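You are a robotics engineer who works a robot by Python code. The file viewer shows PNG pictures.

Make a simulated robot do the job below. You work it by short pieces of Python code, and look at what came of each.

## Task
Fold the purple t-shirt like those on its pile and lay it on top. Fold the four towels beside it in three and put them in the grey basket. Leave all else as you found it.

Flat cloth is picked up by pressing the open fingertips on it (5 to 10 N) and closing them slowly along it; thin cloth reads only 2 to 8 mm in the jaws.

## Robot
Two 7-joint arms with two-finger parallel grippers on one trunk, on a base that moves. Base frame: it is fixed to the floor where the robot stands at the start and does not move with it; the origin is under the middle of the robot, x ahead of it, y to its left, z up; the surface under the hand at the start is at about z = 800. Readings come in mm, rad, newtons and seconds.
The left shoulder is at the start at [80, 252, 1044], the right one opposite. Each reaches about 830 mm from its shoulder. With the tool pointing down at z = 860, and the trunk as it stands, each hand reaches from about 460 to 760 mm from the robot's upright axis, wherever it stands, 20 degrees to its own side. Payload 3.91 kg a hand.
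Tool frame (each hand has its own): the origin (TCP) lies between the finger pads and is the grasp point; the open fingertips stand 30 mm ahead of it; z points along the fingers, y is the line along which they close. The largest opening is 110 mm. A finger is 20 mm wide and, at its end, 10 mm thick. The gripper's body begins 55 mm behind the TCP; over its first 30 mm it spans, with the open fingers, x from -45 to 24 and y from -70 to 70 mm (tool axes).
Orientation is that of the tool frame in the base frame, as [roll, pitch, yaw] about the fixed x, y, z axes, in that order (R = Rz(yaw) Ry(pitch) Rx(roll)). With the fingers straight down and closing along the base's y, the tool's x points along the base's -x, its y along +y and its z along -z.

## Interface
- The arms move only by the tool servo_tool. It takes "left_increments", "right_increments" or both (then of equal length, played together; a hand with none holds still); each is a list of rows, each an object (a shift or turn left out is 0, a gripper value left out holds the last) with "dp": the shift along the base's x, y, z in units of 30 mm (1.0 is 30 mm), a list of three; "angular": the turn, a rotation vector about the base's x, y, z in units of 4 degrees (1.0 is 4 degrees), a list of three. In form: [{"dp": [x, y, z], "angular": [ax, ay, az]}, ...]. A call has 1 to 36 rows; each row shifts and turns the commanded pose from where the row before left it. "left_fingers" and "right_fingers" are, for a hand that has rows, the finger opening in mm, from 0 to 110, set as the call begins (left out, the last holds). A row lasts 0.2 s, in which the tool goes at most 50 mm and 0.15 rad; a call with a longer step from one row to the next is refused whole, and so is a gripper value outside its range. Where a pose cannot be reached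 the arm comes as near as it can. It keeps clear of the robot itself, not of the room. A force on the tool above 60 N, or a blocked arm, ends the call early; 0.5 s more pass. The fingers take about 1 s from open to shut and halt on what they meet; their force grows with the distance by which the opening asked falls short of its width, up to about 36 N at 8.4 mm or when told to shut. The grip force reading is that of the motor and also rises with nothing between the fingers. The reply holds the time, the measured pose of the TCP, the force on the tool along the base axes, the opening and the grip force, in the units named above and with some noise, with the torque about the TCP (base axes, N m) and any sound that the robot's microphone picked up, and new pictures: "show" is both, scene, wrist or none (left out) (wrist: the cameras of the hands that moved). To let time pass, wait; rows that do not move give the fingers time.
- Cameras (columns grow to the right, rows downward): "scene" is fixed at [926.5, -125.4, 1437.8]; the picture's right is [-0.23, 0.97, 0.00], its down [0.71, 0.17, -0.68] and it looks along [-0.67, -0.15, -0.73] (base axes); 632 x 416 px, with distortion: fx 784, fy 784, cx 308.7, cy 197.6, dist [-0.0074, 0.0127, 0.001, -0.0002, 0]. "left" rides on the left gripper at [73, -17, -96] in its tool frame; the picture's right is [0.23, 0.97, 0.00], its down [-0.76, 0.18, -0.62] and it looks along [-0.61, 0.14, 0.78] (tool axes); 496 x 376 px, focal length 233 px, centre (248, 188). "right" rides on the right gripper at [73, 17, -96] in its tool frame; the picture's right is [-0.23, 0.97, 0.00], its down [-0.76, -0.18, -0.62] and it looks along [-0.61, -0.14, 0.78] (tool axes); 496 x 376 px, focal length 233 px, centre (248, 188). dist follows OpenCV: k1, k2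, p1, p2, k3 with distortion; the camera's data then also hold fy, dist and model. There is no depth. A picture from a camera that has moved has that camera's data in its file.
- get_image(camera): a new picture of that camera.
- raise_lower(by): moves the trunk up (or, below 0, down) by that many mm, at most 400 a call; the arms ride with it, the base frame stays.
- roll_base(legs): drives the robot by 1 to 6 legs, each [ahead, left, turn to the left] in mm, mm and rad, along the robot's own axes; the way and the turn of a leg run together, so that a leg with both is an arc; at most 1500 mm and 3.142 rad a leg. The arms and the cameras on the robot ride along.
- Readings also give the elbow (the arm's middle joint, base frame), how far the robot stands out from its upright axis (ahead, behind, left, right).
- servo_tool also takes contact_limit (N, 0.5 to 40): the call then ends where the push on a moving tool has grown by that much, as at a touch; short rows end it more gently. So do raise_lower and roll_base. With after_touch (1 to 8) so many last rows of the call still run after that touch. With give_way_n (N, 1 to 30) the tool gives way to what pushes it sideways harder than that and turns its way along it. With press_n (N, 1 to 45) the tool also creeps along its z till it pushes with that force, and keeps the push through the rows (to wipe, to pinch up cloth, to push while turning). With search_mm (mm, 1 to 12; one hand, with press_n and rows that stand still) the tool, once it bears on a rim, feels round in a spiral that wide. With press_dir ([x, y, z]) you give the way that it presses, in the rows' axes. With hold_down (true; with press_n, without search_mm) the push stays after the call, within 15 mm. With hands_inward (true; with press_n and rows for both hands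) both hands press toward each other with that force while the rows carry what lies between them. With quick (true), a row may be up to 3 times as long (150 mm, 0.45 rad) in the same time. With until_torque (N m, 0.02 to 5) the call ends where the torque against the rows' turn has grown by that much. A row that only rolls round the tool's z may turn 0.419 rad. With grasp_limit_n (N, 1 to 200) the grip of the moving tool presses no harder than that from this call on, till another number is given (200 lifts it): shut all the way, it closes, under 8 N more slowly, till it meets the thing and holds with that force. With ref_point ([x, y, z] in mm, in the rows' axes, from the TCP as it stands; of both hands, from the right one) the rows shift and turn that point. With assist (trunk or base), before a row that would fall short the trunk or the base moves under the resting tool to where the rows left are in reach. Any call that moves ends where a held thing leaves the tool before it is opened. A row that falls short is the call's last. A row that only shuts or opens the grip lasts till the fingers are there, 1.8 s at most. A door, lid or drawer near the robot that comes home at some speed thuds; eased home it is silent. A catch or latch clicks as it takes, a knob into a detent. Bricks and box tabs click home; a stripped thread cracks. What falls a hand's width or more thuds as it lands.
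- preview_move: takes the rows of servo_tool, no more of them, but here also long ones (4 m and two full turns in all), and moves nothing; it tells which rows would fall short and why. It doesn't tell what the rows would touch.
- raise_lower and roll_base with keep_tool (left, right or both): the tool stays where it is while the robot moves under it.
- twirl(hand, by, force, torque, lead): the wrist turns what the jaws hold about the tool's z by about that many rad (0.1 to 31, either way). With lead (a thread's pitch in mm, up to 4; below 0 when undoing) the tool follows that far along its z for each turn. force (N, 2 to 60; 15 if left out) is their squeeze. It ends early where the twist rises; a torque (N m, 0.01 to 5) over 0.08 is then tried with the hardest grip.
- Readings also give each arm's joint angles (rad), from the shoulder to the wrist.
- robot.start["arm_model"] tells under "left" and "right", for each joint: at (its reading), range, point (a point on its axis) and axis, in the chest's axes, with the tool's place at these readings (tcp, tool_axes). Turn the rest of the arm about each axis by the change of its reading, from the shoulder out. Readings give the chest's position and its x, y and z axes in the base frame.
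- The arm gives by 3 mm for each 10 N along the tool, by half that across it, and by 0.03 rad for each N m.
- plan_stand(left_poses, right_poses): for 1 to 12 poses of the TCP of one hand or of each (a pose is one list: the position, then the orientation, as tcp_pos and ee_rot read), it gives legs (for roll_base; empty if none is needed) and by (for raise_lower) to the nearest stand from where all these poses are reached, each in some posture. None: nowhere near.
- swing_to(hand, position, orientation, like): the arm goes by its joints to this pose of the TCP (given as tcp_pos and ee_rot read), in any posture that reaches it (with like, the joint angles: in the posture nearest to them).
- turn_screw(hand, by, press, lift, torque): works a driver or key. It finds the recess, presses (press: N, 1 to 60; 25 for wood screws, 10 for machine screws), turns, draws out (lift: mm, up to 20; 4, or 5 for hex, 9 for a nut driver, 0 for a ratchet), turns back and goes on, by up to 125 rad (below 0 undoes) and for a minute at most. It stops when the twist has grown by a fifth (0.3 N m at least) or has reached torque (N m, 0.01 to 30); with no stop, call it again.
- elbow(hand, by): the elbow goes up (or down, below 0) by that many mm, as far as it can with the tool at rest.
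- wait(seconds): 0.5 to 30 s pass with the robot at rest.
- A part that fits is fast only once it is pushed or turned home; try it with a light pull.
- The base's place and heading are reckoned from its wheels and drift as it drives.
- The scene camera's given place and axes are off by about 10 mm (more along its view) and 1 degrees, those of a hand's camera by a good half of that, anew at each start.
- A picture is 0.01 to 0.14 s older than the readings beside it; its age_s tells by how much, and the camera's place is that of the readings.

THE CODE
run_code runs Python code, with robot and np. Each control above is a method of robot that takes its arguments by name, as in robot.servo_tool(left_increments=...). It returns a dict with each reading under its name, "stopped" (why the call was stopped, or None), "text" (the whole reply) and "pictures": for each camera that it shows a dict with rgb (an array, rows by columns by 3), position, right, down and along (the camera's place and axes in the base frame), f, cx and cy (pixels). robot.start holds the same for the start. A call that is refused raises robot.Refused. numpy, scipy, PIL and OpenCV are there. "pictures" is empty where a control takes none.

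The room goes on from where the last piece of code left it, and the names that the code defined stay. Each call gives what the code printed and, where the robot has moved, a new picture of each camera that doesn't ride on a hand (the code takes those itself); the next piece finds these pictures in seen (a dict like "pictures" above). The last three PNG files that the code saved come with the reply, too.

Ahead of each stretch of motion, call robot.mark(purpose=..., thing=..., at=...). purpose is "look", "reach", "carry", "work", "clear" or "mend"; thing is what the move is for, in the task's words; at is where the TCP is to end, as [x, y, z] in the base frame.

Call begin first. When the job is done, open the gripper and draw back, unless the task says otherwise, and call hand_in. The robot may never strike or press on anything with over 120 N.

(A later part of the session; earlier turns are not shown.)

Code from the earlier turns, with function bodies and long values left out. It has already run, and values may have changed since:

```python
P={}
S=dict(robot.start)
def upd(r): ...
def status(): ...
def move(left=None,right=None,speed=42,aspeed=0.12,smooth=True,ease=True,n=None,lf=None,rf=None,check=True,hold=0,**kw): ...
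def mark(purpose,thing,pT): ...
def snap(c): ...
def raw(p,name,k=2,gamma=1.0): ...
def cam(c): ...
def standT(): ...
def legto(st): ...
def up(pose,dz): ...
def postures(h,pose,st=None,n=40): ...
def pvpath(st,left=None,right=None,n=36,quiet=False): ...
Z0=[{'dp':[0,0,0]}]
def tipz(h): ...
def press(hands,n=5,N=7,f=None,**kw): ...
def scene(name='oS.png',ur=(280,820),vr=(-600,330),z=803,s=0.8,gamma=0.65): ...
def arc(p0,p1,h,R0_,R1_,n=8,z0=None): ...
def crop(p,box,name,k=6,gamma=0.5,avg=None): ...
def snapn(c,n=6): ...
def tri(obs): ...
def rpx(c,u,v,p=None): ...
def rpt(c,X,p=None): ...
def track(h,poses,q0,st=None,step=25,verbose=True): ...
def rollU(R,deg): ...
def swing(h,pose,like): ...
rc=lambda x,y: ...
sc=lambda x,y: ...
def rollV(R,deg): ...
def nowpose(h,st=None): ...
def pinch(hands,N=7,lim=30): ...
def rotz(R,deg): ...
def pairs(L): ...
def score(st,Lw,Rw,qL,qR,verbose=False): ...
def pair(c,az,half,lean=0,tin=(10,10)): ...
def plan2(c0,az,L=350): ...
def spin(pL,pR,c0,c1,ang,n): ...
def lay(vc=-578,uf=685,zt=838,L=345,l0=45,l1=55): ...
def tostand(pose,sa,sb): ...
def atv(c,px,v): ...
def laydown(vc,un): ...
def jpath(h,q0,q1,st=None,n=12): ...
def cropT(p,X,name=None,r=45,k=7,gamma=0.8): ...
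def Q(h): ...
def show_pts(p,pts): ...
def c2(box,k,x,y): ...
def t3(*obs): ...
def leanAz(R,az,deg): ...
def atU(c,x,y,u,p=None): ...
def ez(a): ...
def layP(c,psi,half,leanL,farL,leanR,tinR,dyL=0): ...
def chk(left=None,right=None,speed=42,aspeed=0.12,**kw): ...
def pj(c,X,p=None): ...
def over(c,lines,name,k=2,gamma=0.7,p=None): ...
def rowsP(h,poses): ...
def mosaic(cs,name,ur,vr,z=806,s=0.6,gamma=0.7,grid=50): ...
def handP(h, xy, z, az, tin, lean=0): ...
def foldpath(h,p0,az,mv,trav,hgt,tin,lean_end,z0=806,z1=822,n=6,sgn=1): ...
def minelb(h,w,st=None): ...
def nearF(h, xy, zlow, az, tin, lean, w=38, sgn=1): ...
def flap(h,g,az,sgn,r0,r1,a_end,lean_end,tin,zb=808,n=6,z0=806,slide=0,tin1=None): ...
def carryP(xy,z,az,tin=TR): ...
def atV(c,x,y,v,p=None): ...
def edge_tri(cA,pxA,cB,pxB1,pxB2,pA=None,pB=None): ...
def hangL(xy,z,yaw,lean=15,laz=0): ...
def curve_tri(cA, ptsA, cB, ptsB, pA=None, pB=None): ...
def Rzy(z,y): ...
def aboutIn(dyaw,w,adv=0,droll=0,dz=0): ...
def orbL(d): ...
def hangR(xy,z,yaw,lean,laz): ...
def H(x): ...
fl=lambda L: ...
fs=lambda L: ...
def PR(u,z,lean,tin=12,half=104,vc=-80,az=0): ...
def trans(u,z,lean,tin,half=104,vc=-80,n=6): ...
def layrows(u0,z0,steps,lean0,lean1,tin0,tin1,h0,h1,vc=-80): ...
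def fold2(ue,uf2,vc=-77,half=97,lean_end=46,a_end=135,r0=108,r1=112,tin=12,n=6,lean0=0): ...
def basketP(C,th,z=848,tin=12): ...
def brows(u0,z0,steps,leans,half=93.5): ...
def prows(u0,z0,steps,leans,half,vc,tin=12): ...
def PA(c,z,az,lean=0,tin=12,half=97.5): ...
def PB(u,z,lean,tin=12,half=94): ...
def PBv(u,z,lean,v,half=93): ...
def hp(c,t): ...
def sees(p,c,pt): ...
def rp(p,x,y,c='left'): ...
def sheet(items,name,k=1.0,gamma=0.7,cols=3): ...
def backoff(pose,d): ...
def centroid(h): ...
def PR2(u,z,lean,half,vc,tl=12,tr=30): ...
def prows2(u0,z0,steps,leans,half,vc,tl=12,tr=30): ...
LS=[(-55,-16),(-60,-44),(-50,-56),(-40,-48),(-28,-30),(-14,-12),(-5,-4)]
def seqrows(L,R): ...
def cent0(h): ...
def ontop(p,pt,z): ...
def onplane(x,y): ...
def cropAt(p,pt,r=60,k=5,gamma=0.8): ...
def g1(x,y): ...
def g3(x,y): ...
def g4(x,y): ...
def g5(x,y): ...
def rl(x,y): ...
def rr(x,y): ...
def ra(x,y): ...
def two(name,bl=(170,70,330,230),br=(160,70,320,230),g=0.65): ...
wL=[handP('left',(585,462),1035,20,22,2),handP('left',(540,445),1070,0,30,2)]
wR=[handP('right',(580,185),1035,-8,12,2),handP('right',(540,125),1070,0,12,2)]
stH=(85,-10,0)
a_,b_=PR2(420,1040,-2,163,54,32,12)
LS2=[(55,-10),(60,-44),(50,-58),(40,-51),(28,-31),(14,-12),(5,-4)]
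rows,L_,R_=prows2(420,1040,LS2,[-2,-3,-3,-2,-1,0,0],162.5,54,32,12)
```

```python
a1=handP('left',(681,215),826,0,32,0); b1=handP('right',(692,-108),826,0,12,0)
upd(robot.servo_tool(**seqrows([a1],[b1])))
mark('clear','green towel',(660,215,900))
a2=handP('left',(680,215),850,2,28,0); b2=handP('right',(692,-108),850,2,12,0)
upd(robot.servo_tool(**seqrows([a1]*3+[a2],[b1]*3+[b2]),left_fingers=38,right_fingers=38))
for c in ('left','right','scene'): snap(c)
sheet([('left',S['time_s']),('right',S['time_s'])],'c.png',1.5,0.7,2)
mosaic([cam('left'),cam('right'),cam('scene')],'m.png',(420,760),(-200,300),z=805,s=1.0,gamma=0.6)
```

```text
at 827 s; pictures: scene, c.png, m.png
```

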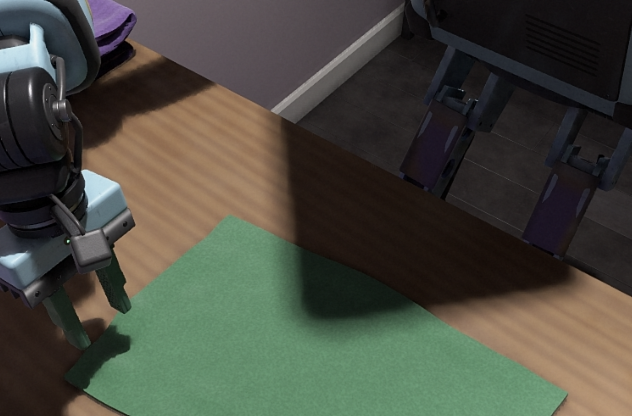

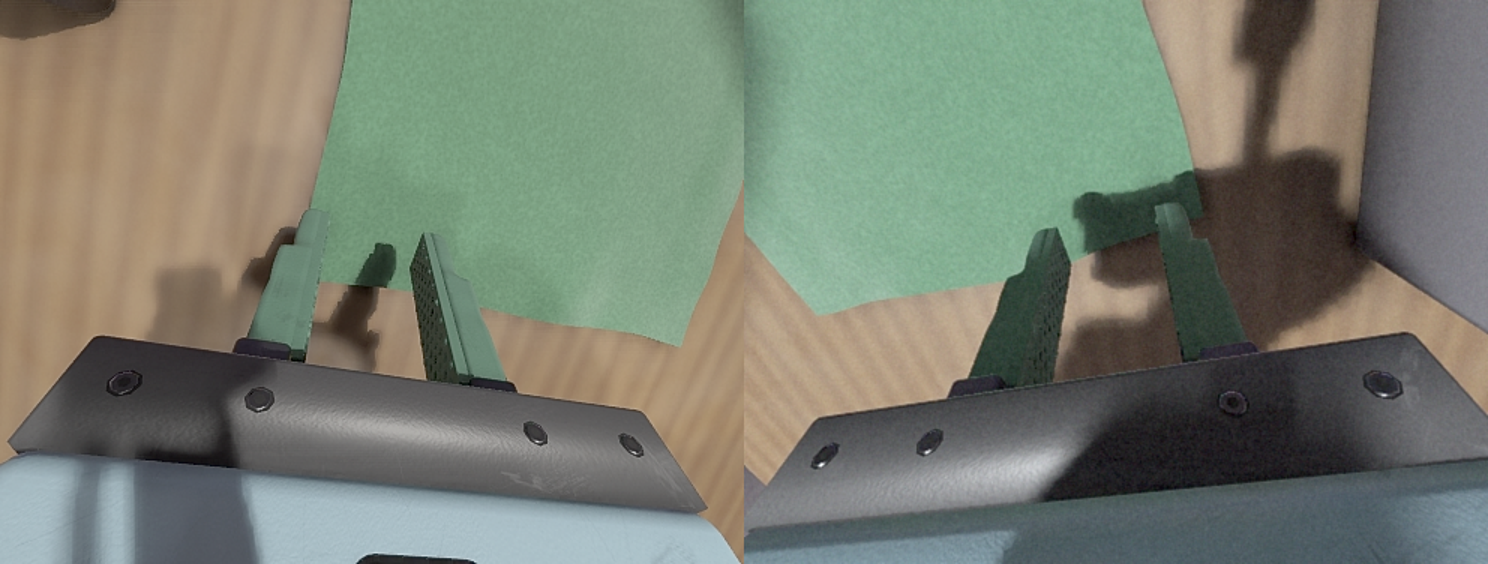

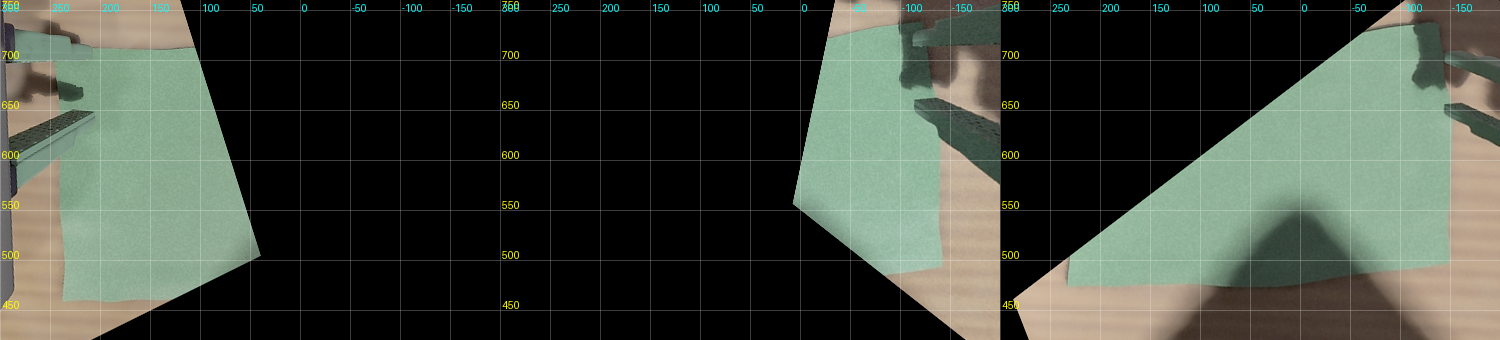

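```python
stP=(170,-10,0); u0,v0,h0=standT(); dB=np.array([stP[0]-u0,stP[1]-v0])
cP=np.array([598,-13.]); azP=94.6
m0=(handP('left',(610,170),895,24,18,0),handP('right',(670,-105),895,24,12,0))
m1=(handP('left',(480,65),890,60,11,0),handP('right',(630,-65),890,60,11,0))
h1=PA(cP-dB,862,azP,0,10,99.5)
wL=[m0[0],m1[0],h1[0]]; wR=[m0[1],m1[1],h1[1]]
print(chk(wL,wR,speed=42,aspeed=0.13))
mark('reach','green towel',PA(cP,811,azP,0,10,99.5)[0][0])
move(wL,wR,speed=42,aspeed=0.13)
upd(robot.roll_base(legs=[legto(stP)])); print(S['stopped'],standT()); print(tipz('left'),tipz('right'))
for c in ('left','right'): snapn(c,3)
mosaic([cam('left'),cam('right')],'m.png',(440,760),(-180,140),z=805,s=0.5,gamma=0.6)
```

```text
every row is in reach
None (np.float64(167.3415602805524), np.float64(-7.93046044503467), np.float64(0.06602617914933272))
[497.46550614 -22.47199255 862.76347931] [696.31537853  -6.9095674  862.18472665]
at 832 s; pictures: scene, m.png
```

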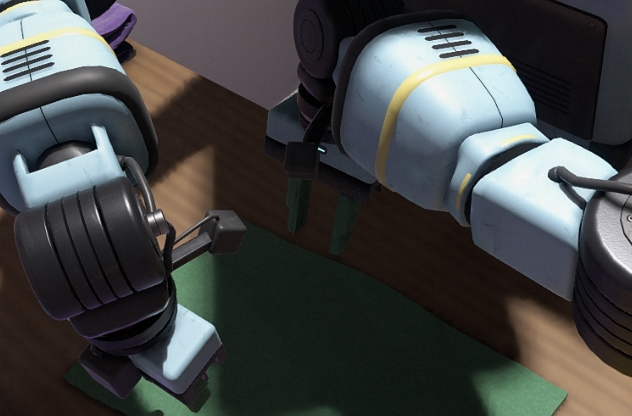

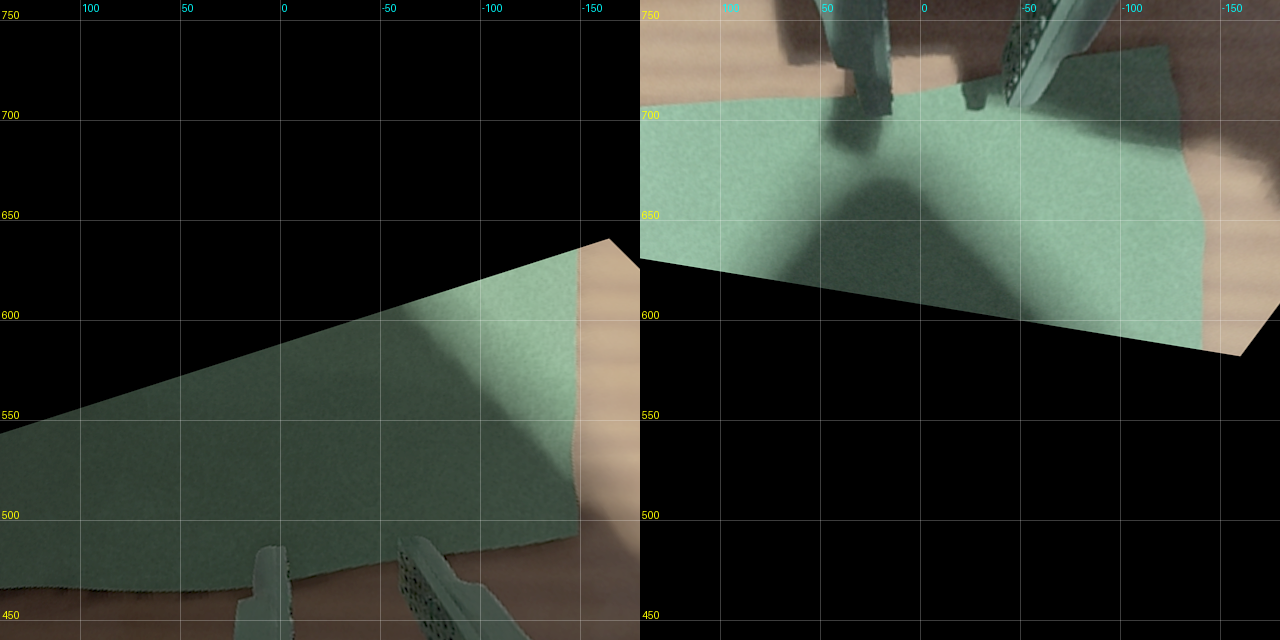

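```python
gL=handP('left',(496,-28),811,97,10,-0.3); gR=handP('right',(695,-8),811,97,10,-0.6)
mark('reach','green towel',gL[0])
move([gL],[gR],speed=22)
T0={h:(np.array(S[h+'_contact_force']),np.array(S[h+'_wrist_torque'])) for h in('left','right')}; print(T0)
press(['left','right'],n=4,N=9)
print(cent0('left'),cent0('right'))
for c in ('left','right'): snapn(c,3)
mosaic([cam('left'),cam('right')],'m.png',(440,760),(-180,140),z=805,s=0.5,gamma=0.6)
```

```text
{'left': (array([ 0.1, -0.3, -0.2]), array([ 0.05, -0.01, -0.01])), 'right': (array([-0.1,  0.4, -0.1]), array([-0.03,  0.01,  0.01]))}
press None [('left', array([496.6, -28.3, 806.9]), array([1.4, 1.9, 9.9]), 37.8, 0.0), ('right', array([695.7,  -8.2, 806.7]), array([-1.4, -1. , 11.2]), 38.1, 0.2)]
('y', np.float64(4.3), 'T', array([-7.4, -5.3,  0. ]), 'F', array([ 1.2,  2.2, 10.1])) ('y', np.float64(-1.3), 'T', array([ 9.3, -0.2,  0. ]), 'F', array([-1.2, -1.3, 11.3]))
at 834 s; pictures: scene, m.png
```

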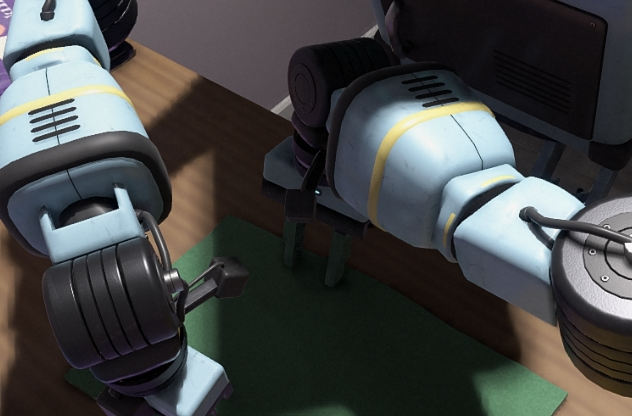

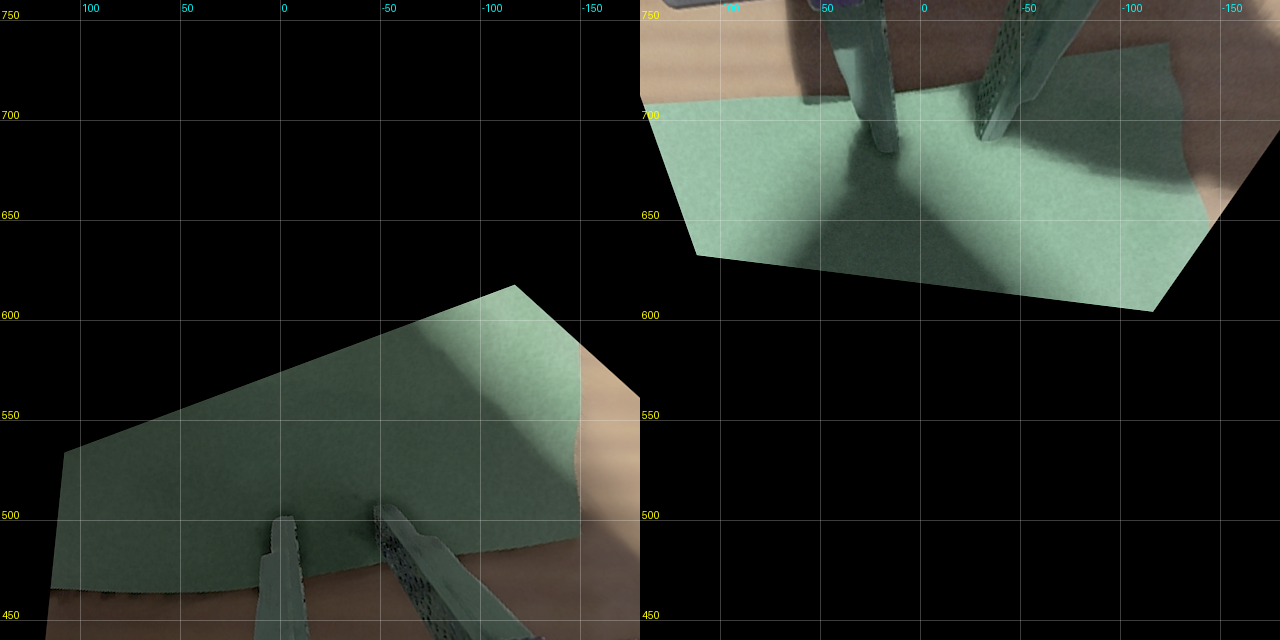

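```python
press(['left','right'],n=6,N=9,f=0,grasp_limit_n=200)
for c in ('left','right'): snapn(c,4)
two('c.png',(160,60,340,240),(150,60,330,240))
```

```text
press None [('left', array([496.5, -28.6, 807.1]), array([0.7, 0.4, 8.2]), 4.1, 13.5), ('right', array([695.3,  -7.2, 806.8]), array([-2.8,  0.4, 10.5]), 2.8, 35.3)]
at 840 s; pictures: scene, c.png
```

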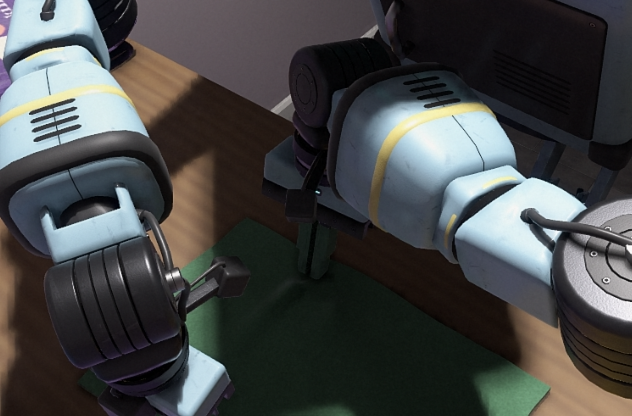

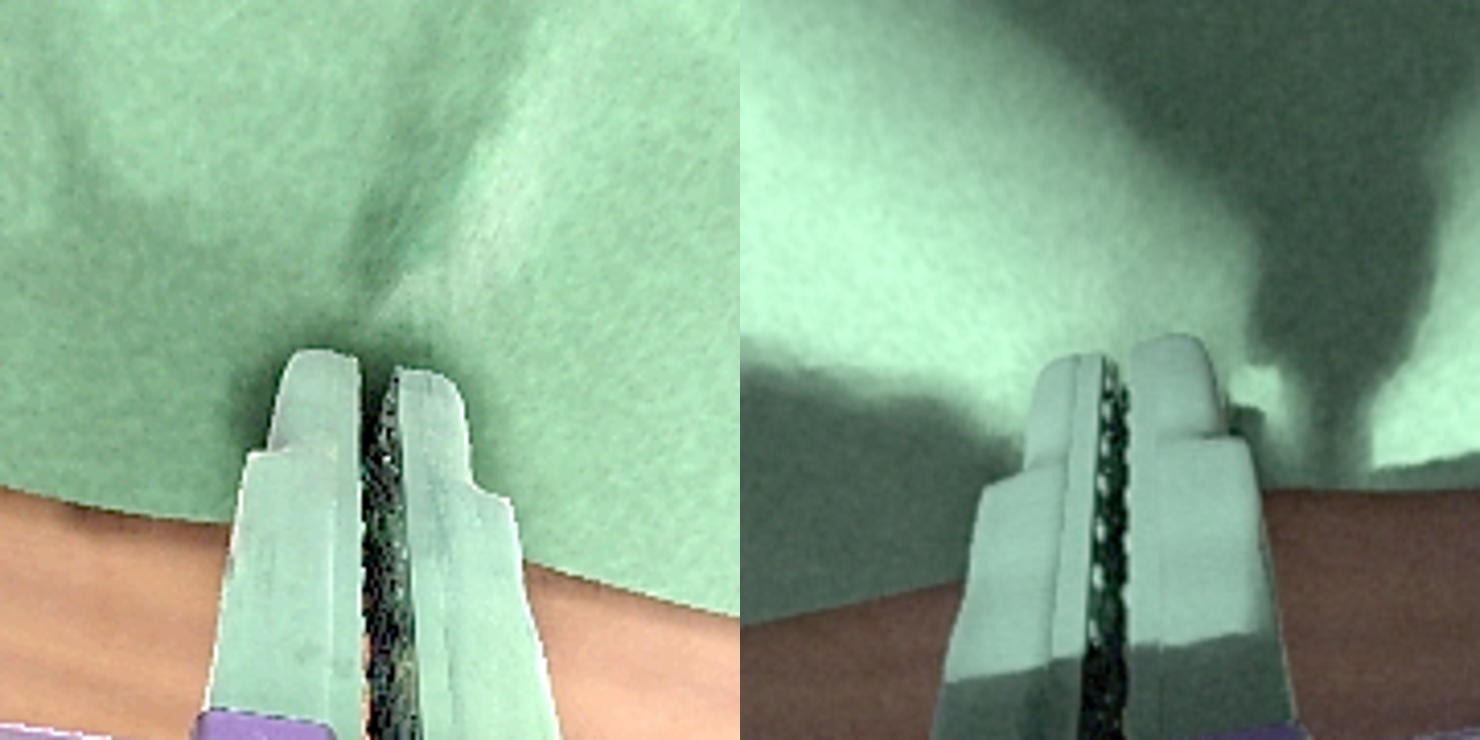

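```python
snapn('scene',8); crop(P['scene'],(240,190,400,330),'c2.png',6,0.55)
for c in ('left','right'): snapn(c,8)
two('c.png',(205,115,295,205),(195,115,285,205),0.5)
mosaic([cam('left'),cam('right')],'m.png',(440,760),(-180,140),z=805,s=0.5,gamma=0.6)
status()
```

```text
t 840.2 stopped None base [150.6, -74.1, -0.409] trunk [-407.0, 107.0] out [620.0, 290.0, 340.0, 320.0]
left T [491.2 -29.  836.6] F [0.7 0.4 8.2] w 4.1 g 13.5 q [1.792, 0.133, -1.78, 2.07, -2.044, 1.56, 2.103] elb [ 553.  260. 1061.]
right T [700.5  -6.3 836.3] F [-2.8  0.4 10.5] w 2.8 g 35.3 q [1.826, 0.054, -1.637, 1.08, -1.576, 1.524, -2.231] elb [ 557. -247. 1076.]
at 840 s; pictures: c2.png, c.png, m.png
```

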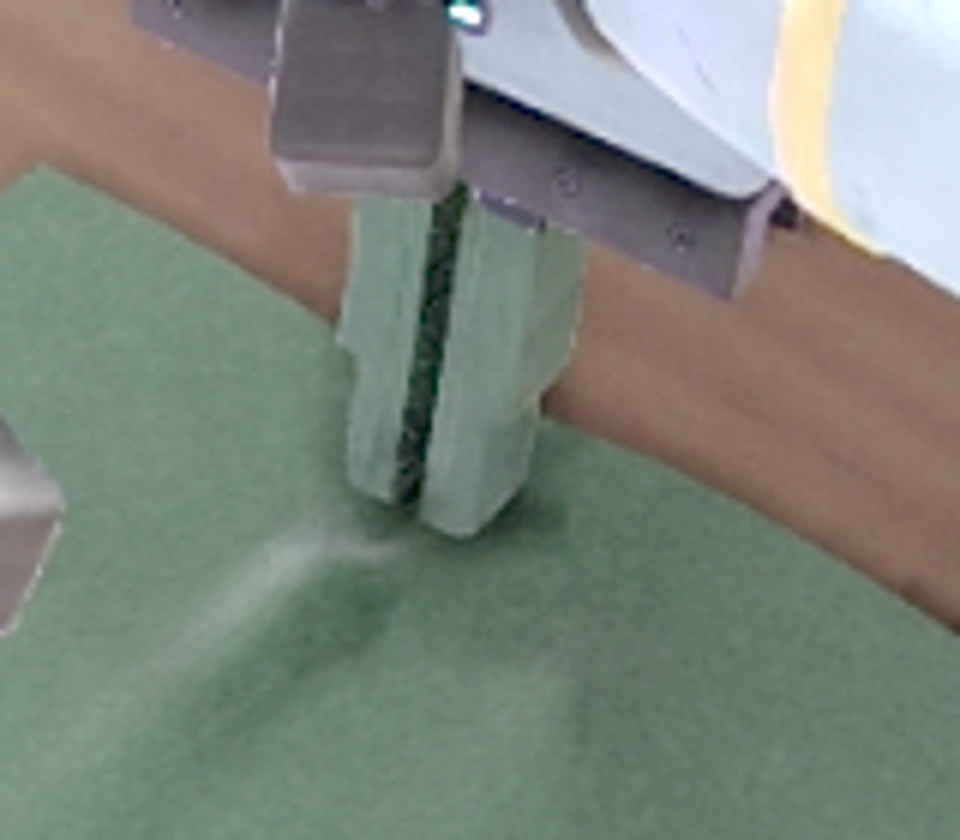

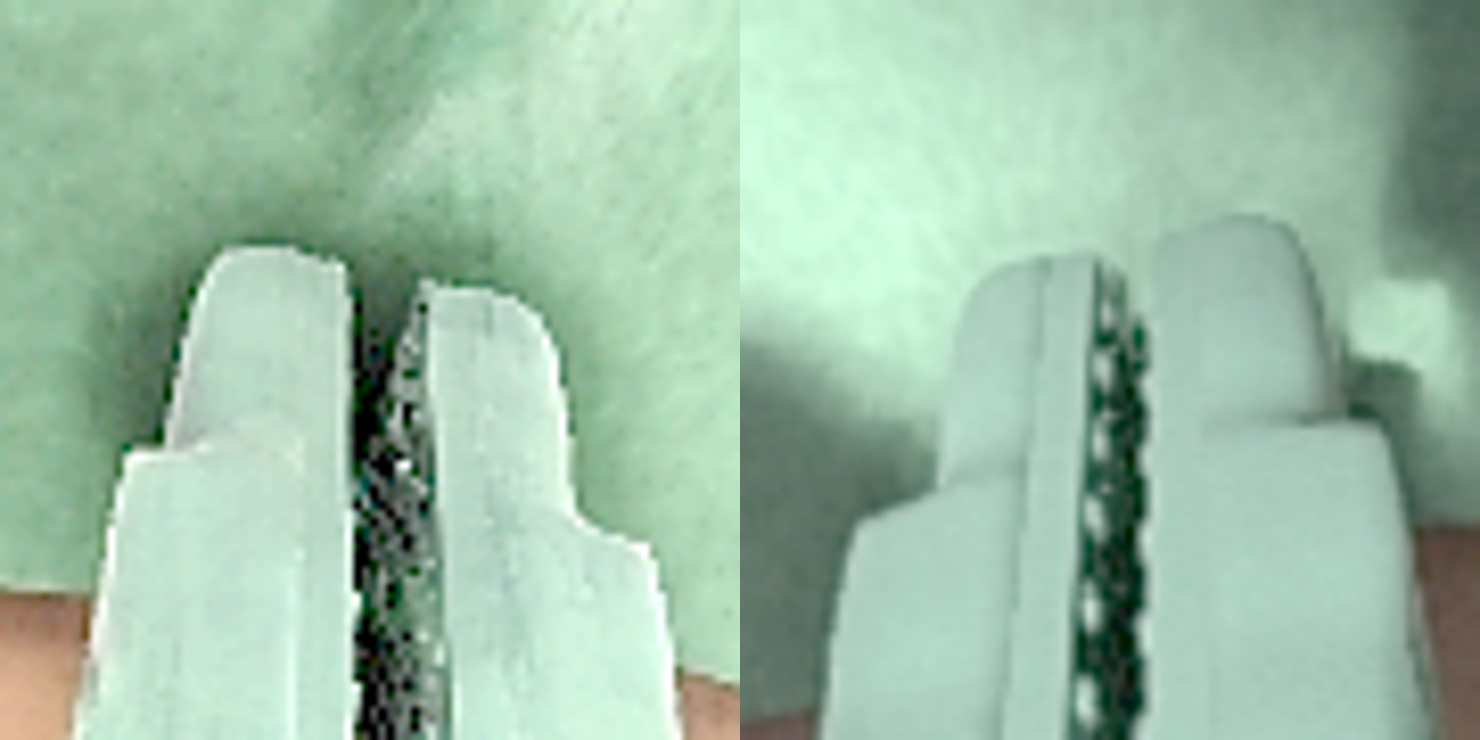

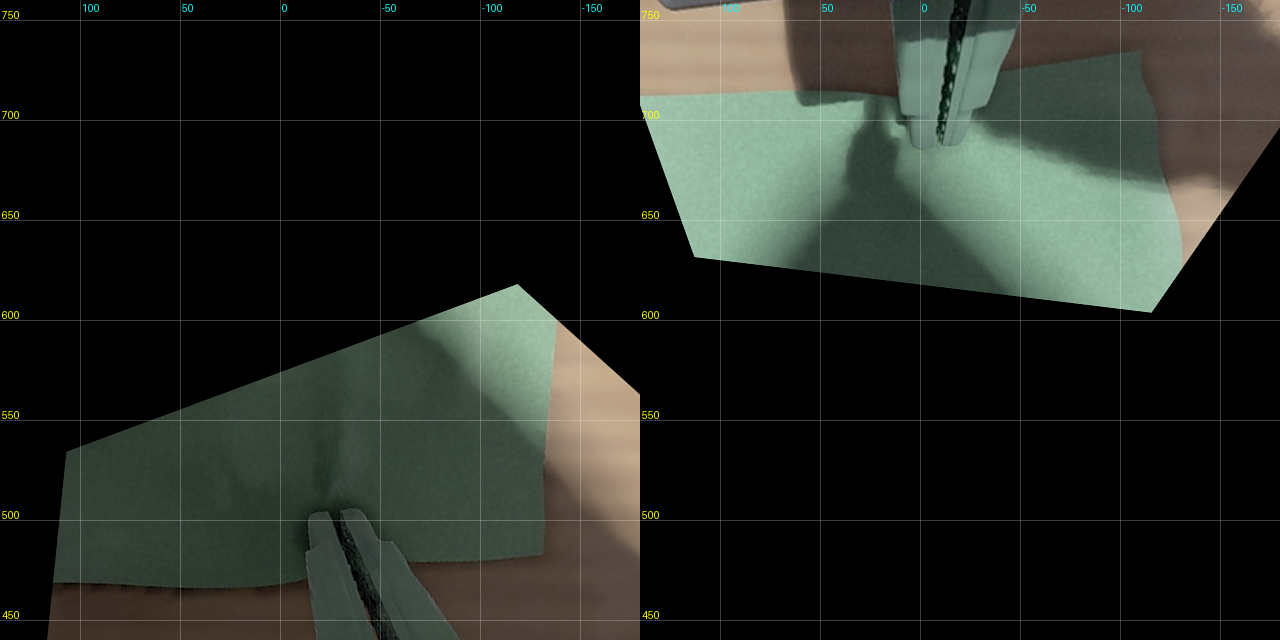

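```python
gL=handP('left',(497,-28.3),823,97,10,-0.3); gR=handP('right',(694,-7.5),823,97,10,-0.6)
mark('work','green towel',gL[0])
move([gL],[gR],n=3)
status()
for c in ('left','right'): snapn(c,6)
two('c.png',(160,60,340,240),(150,60,330,240))
snapn('scene',6); crop(P['scene'],(200,190,400,370),'c2.png',5,0.55)
```

```text
t 841.3 stopped None base [150.6, -74.1, -0.409] trunk [-407.0, 107.0] out [620.0, 290.0, 340.0, 320.0]
left T [492.1 -27.9 848.5] F [ 0.5 -0.1 -0.4] w 4.1 g 12.9 q [1.81, 0.133, -1.754, 2.08, -2.009, 1.585, 2.11] elb [ 555.  260. 1068.]
right T [699.5  -7.6 847.7] F [-0.6  0.5 -0.2] w 2.7 g 35.9 q [1.845, 0.066, -1.628, 1.11, -1.567, 1.543, -2.22] elb [ 558. -251. 1082.]
at 841 s; pictures: scene, c.png, c2.png
```

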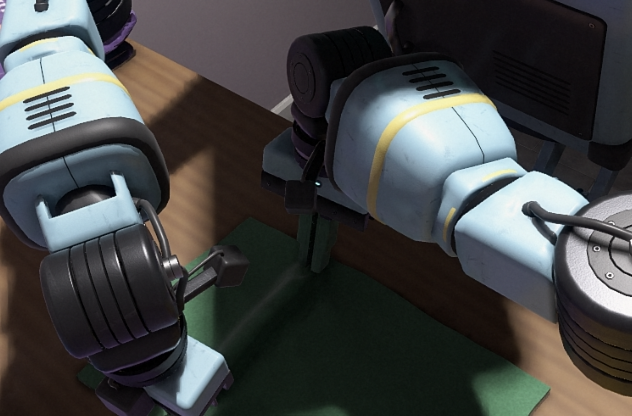

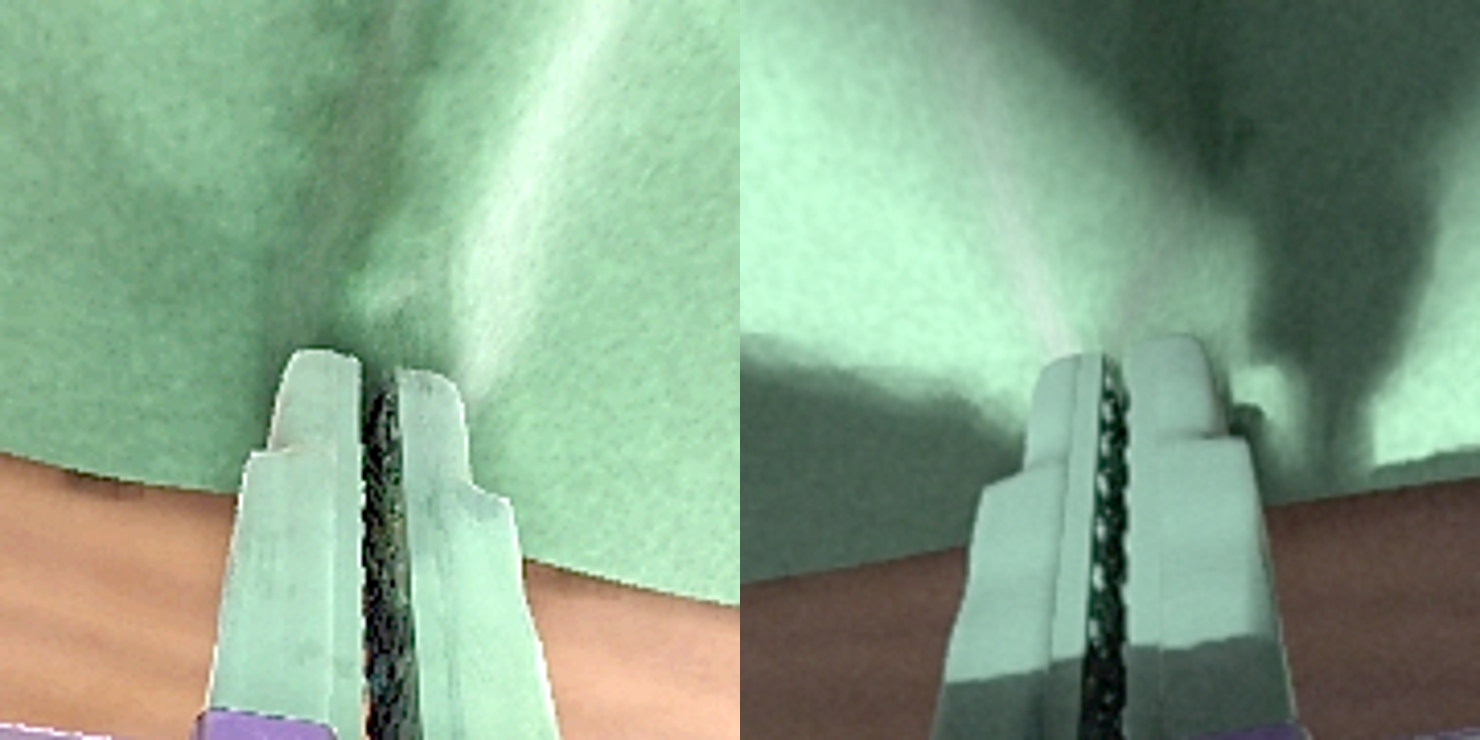

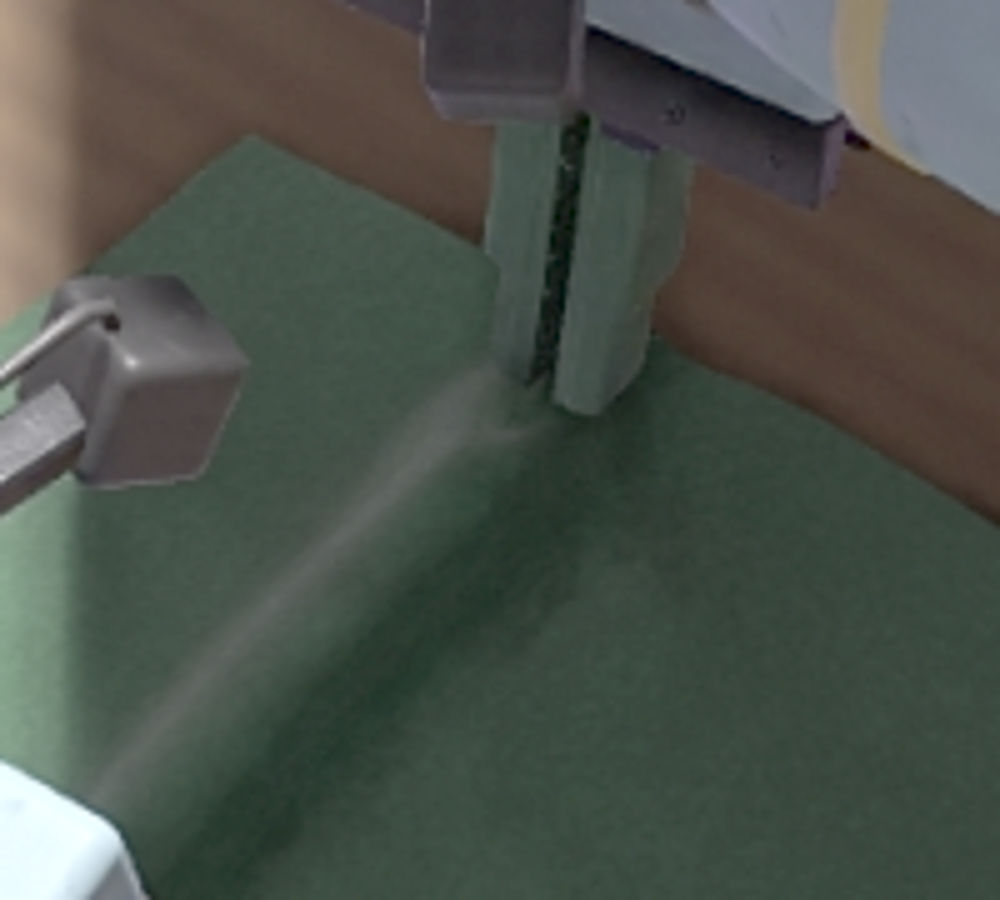

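```python
mark('mend','green towel',gL[0])
upd(robot.servo_tool(left_increments=Z0*2,right_increments=Z0*2,left_fingers=36,right_fingers=36))
for c in ('left','right'): snapn(c,6)
two('c.png',(160,60,340,240),(150,60,330,240))
snapn('scene',6); crop(P['scene'],(200,190,400,370),'c2.png',5,0.55)
mosaic([cam('left'),cam('right')],'m.png',(440,760),(-180,140),z=805,s=0.5,gamma=0.6)
```

```text
at 842 s; pictures: scene, c.png, c2.png, m.png
```

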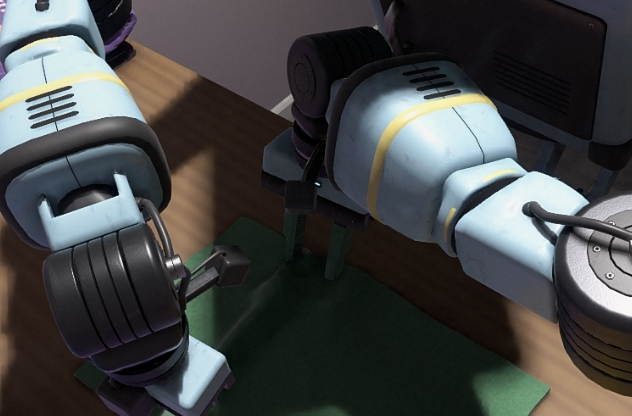

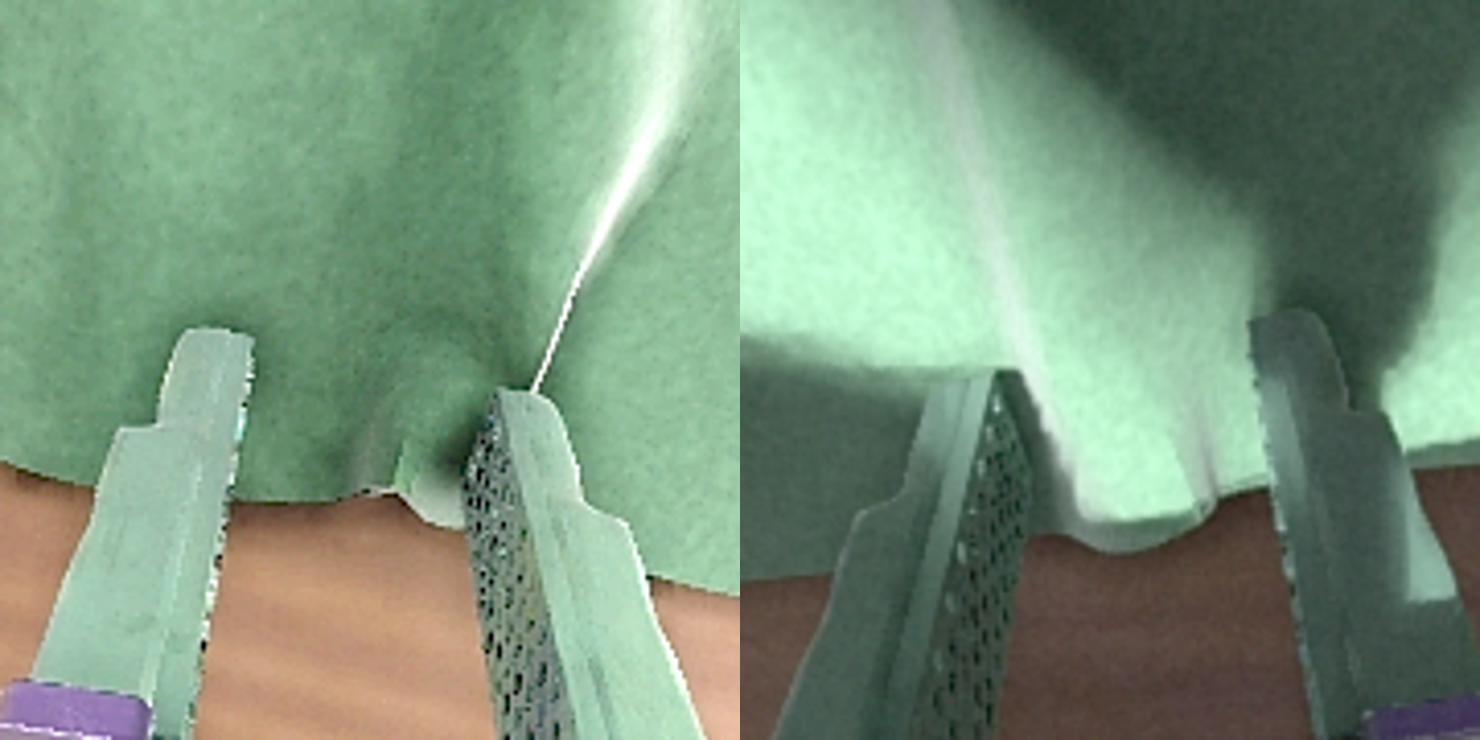

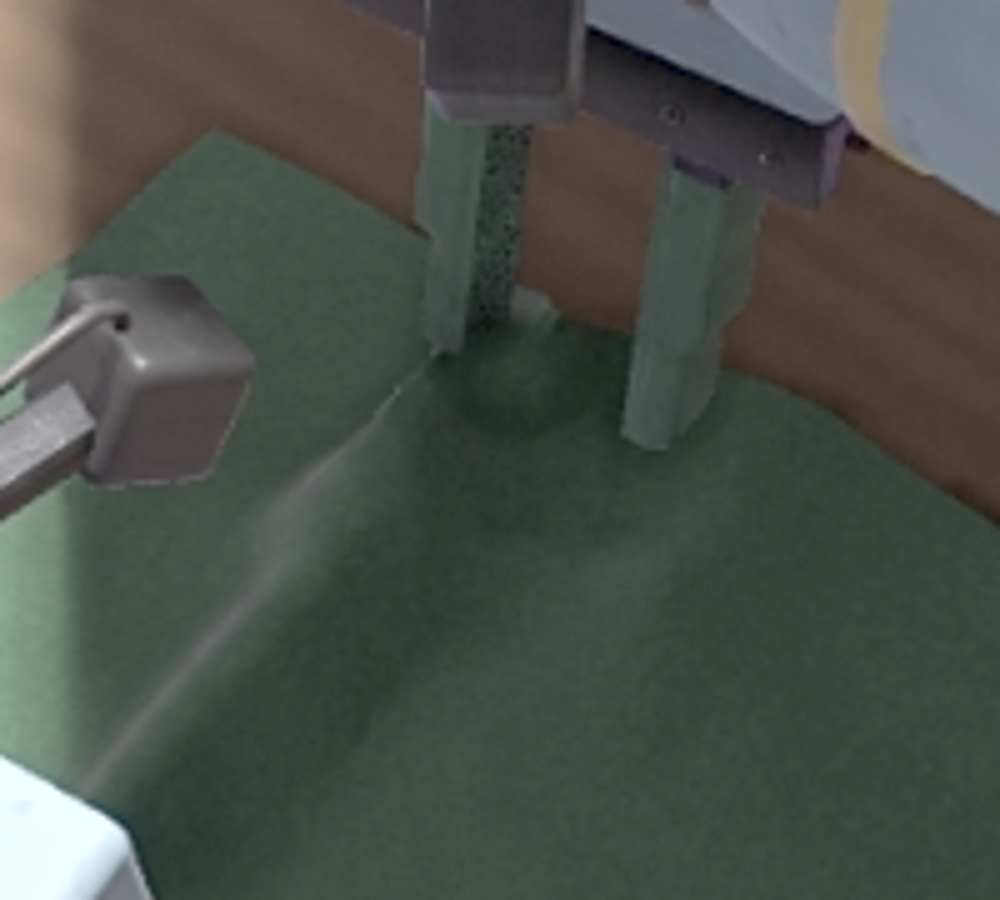

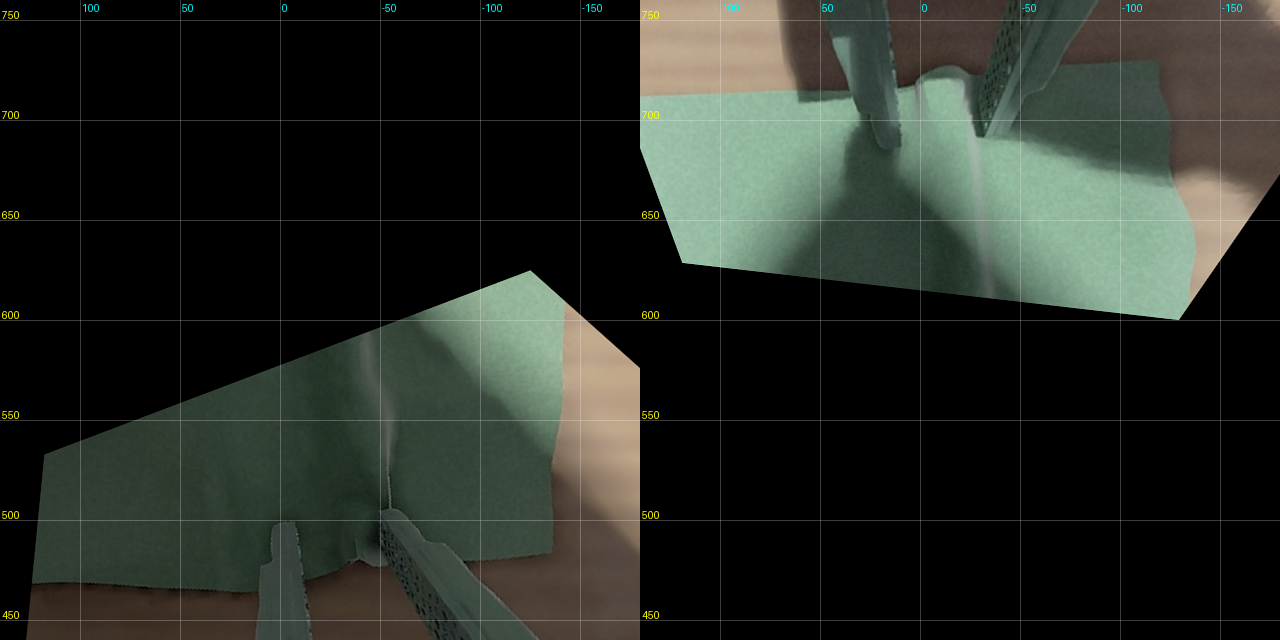

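```python
gL=handP('left',(497,-28.3),833,97,10,-0.3); gR=handP('right',(694,-9),808.5,97,10,-0.6)
move([gL],[gR],n=3)
upd(robot.servo_tool(right_increments=Z0*5,right_fingers=0,grasp_limit_n=20))
status()
for c in ('left','right'): snapn(c,6)
two('c.png',(160,60,340,240),(150,60,330,240))
snapn('scene',6); crop(P['scene'],(200,190,400,370),'c2.png',5,0.55)
mosaic([cam('left'),cam('right')],'m.png',(440,760),(-180,140),z=805,s=0.5,gamma=0.6)
```

```text
t 845.6 stopped None base [150.6, -74.1, -0.409] trunk [-407.0, 107.0] out [620.0, 290.0, 340.0, 320.0]
left T [491.8 -29.1 863.1] F [ 0.2 -0.  -0.2] w 36.0 g 0.0 q [1.826, 0.138, -1.721, 2.1, -1.984, 1.597, 2.114] elb [ 556.  261. 1074.]
right T [698.8  -8.1 838.1] F [-0.4  0.4  0.6] w 5.0 g 22.5 q [1.829, 0.066, -1.635, 1.107, -1.578, 1.525, -2.22] elb [ 557. -252. 1077.]
at 846 s; pictures: scene, c.png, c2.png, m.png
```

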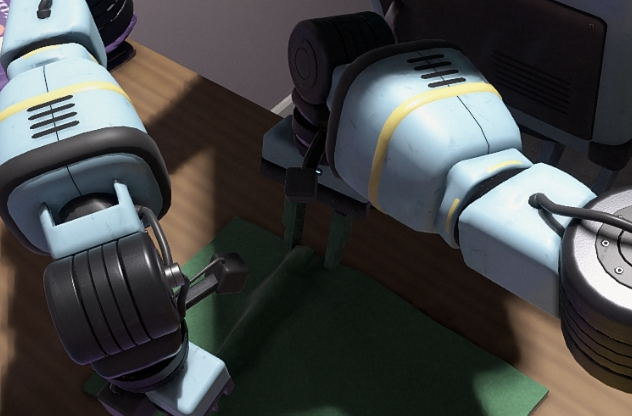

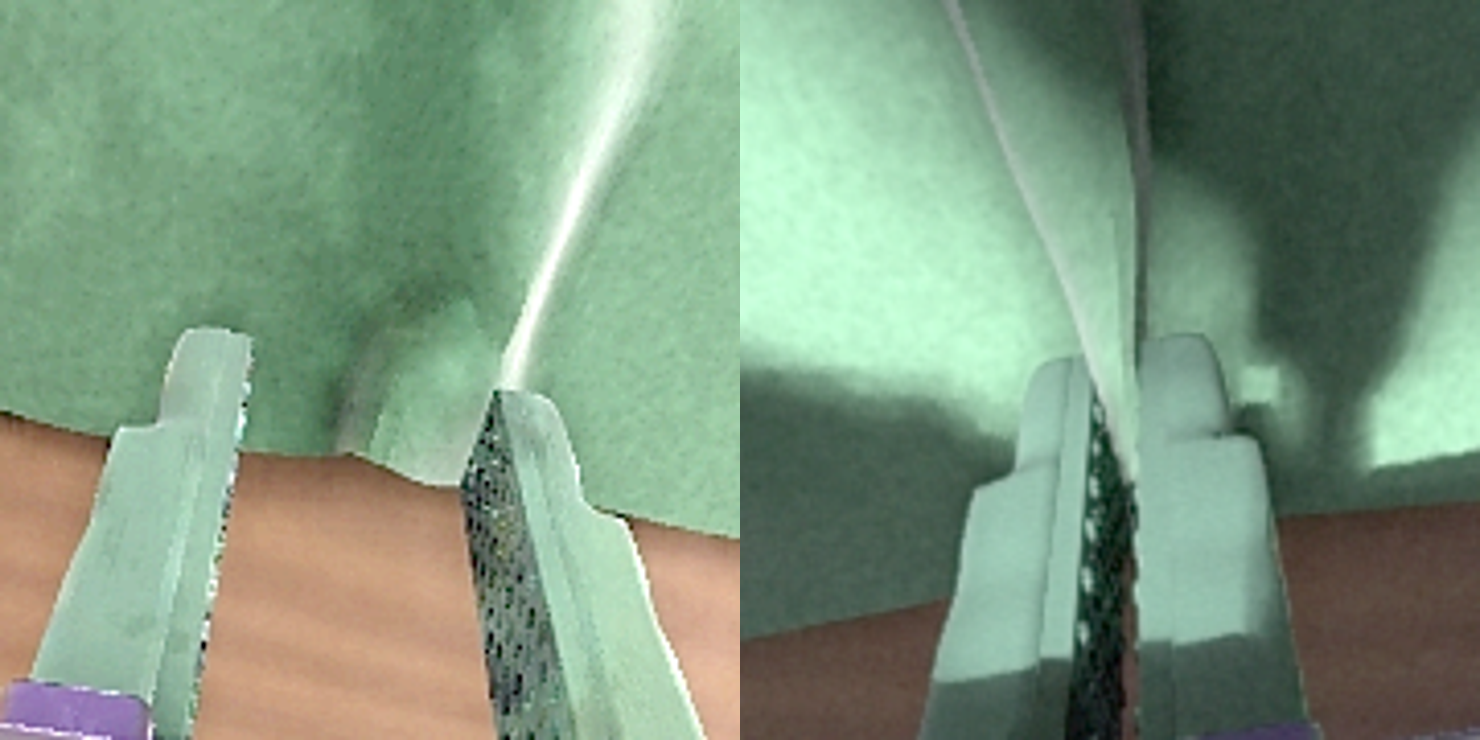

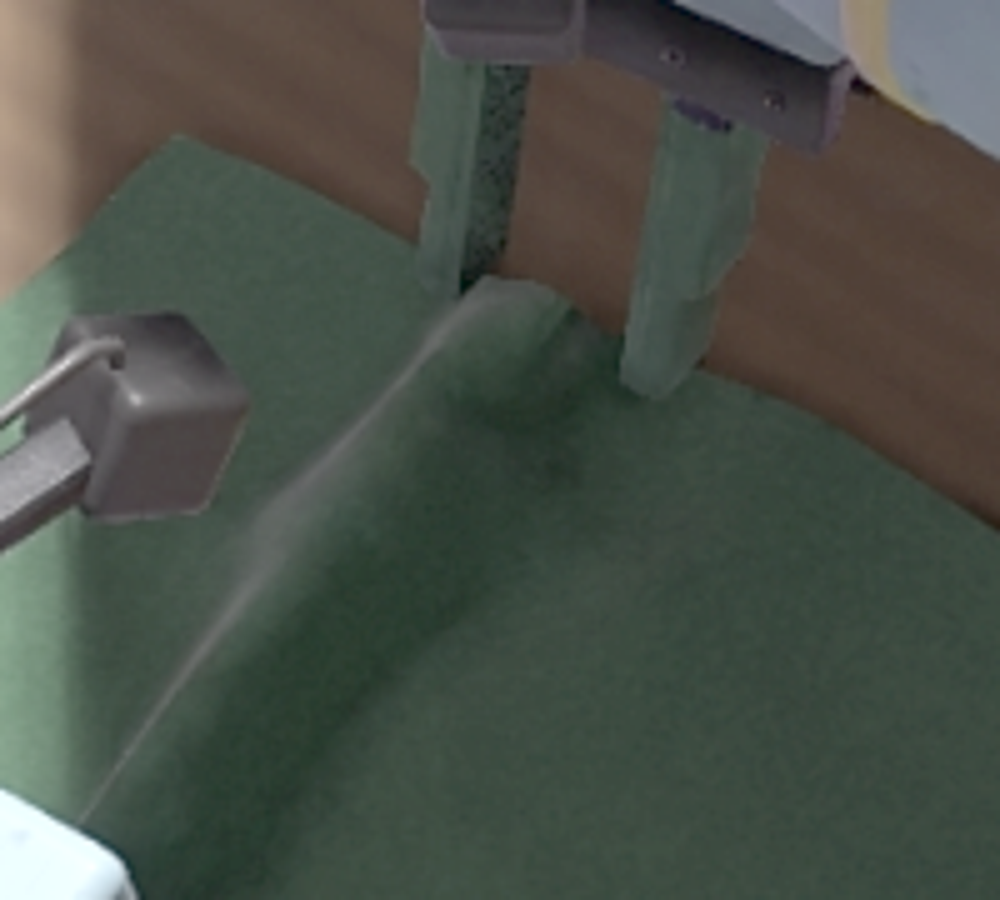

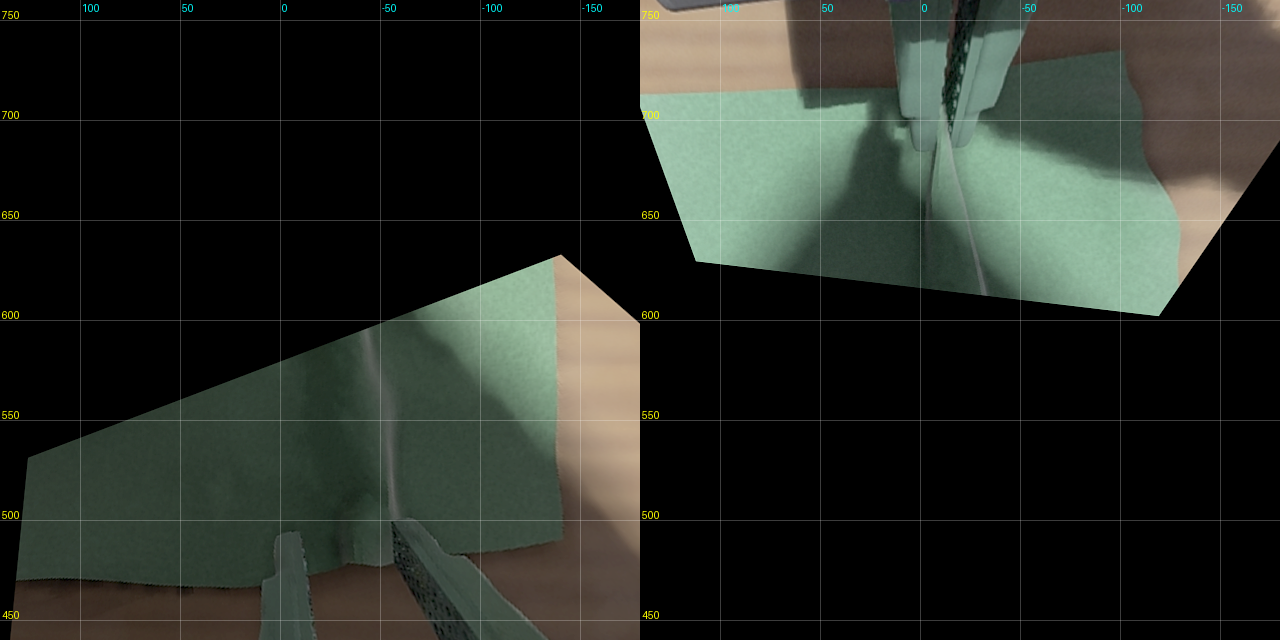

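```python
gL=handP('left',(497.5,-35.5),808.8,94,10,-0.3)
move([up(gL,20),gL],None,lf=31,n=4)
snapn('left',4); crop(P['left'],(160,60,340,240),'c3.png',4,0.6)
print(S['left_contact_force'])
upd(robot.servo_tool(left_increments=Z0*5,left_fingers=0,grasp_limit_n=20))
status()
for c in ('left','right'): snapn(c,6)
two('c.png',(160,60,340,240),(150,60,330,240))
mosaic([cam('left'),cam('right')],'m.png',(440,760),(-180,140),z=805,s=0.5,gamma=0.6)
```

```text
[0.4, -0.3, 0.9]
t 849.2 stopped None base [150.6, -74.1, -0.409] trunk [-407.0, 107.0] out [620.0, 290.0, 330.0, 320.0]
left T [492.3 -35.5 838.7] F [ 0.4 -0.1  0. ] w 4.3 g 21.7 q [1.794, 0.115, -1.772, 2.053, -2.035, 1.564, 2.051] elb [ 554.  254. 1062.]
right T [698.8  -8.2 838.1] F [-0.4  0.4  0.7] w 5.0 g 22.6 q [1.829, 0.066, -1.635, 1.105, -1.578, 1.525, -2.22] elb [ 557. -252. 1077.]
at 849 s; pictures: scene, c3.png, c.png, m.png
```

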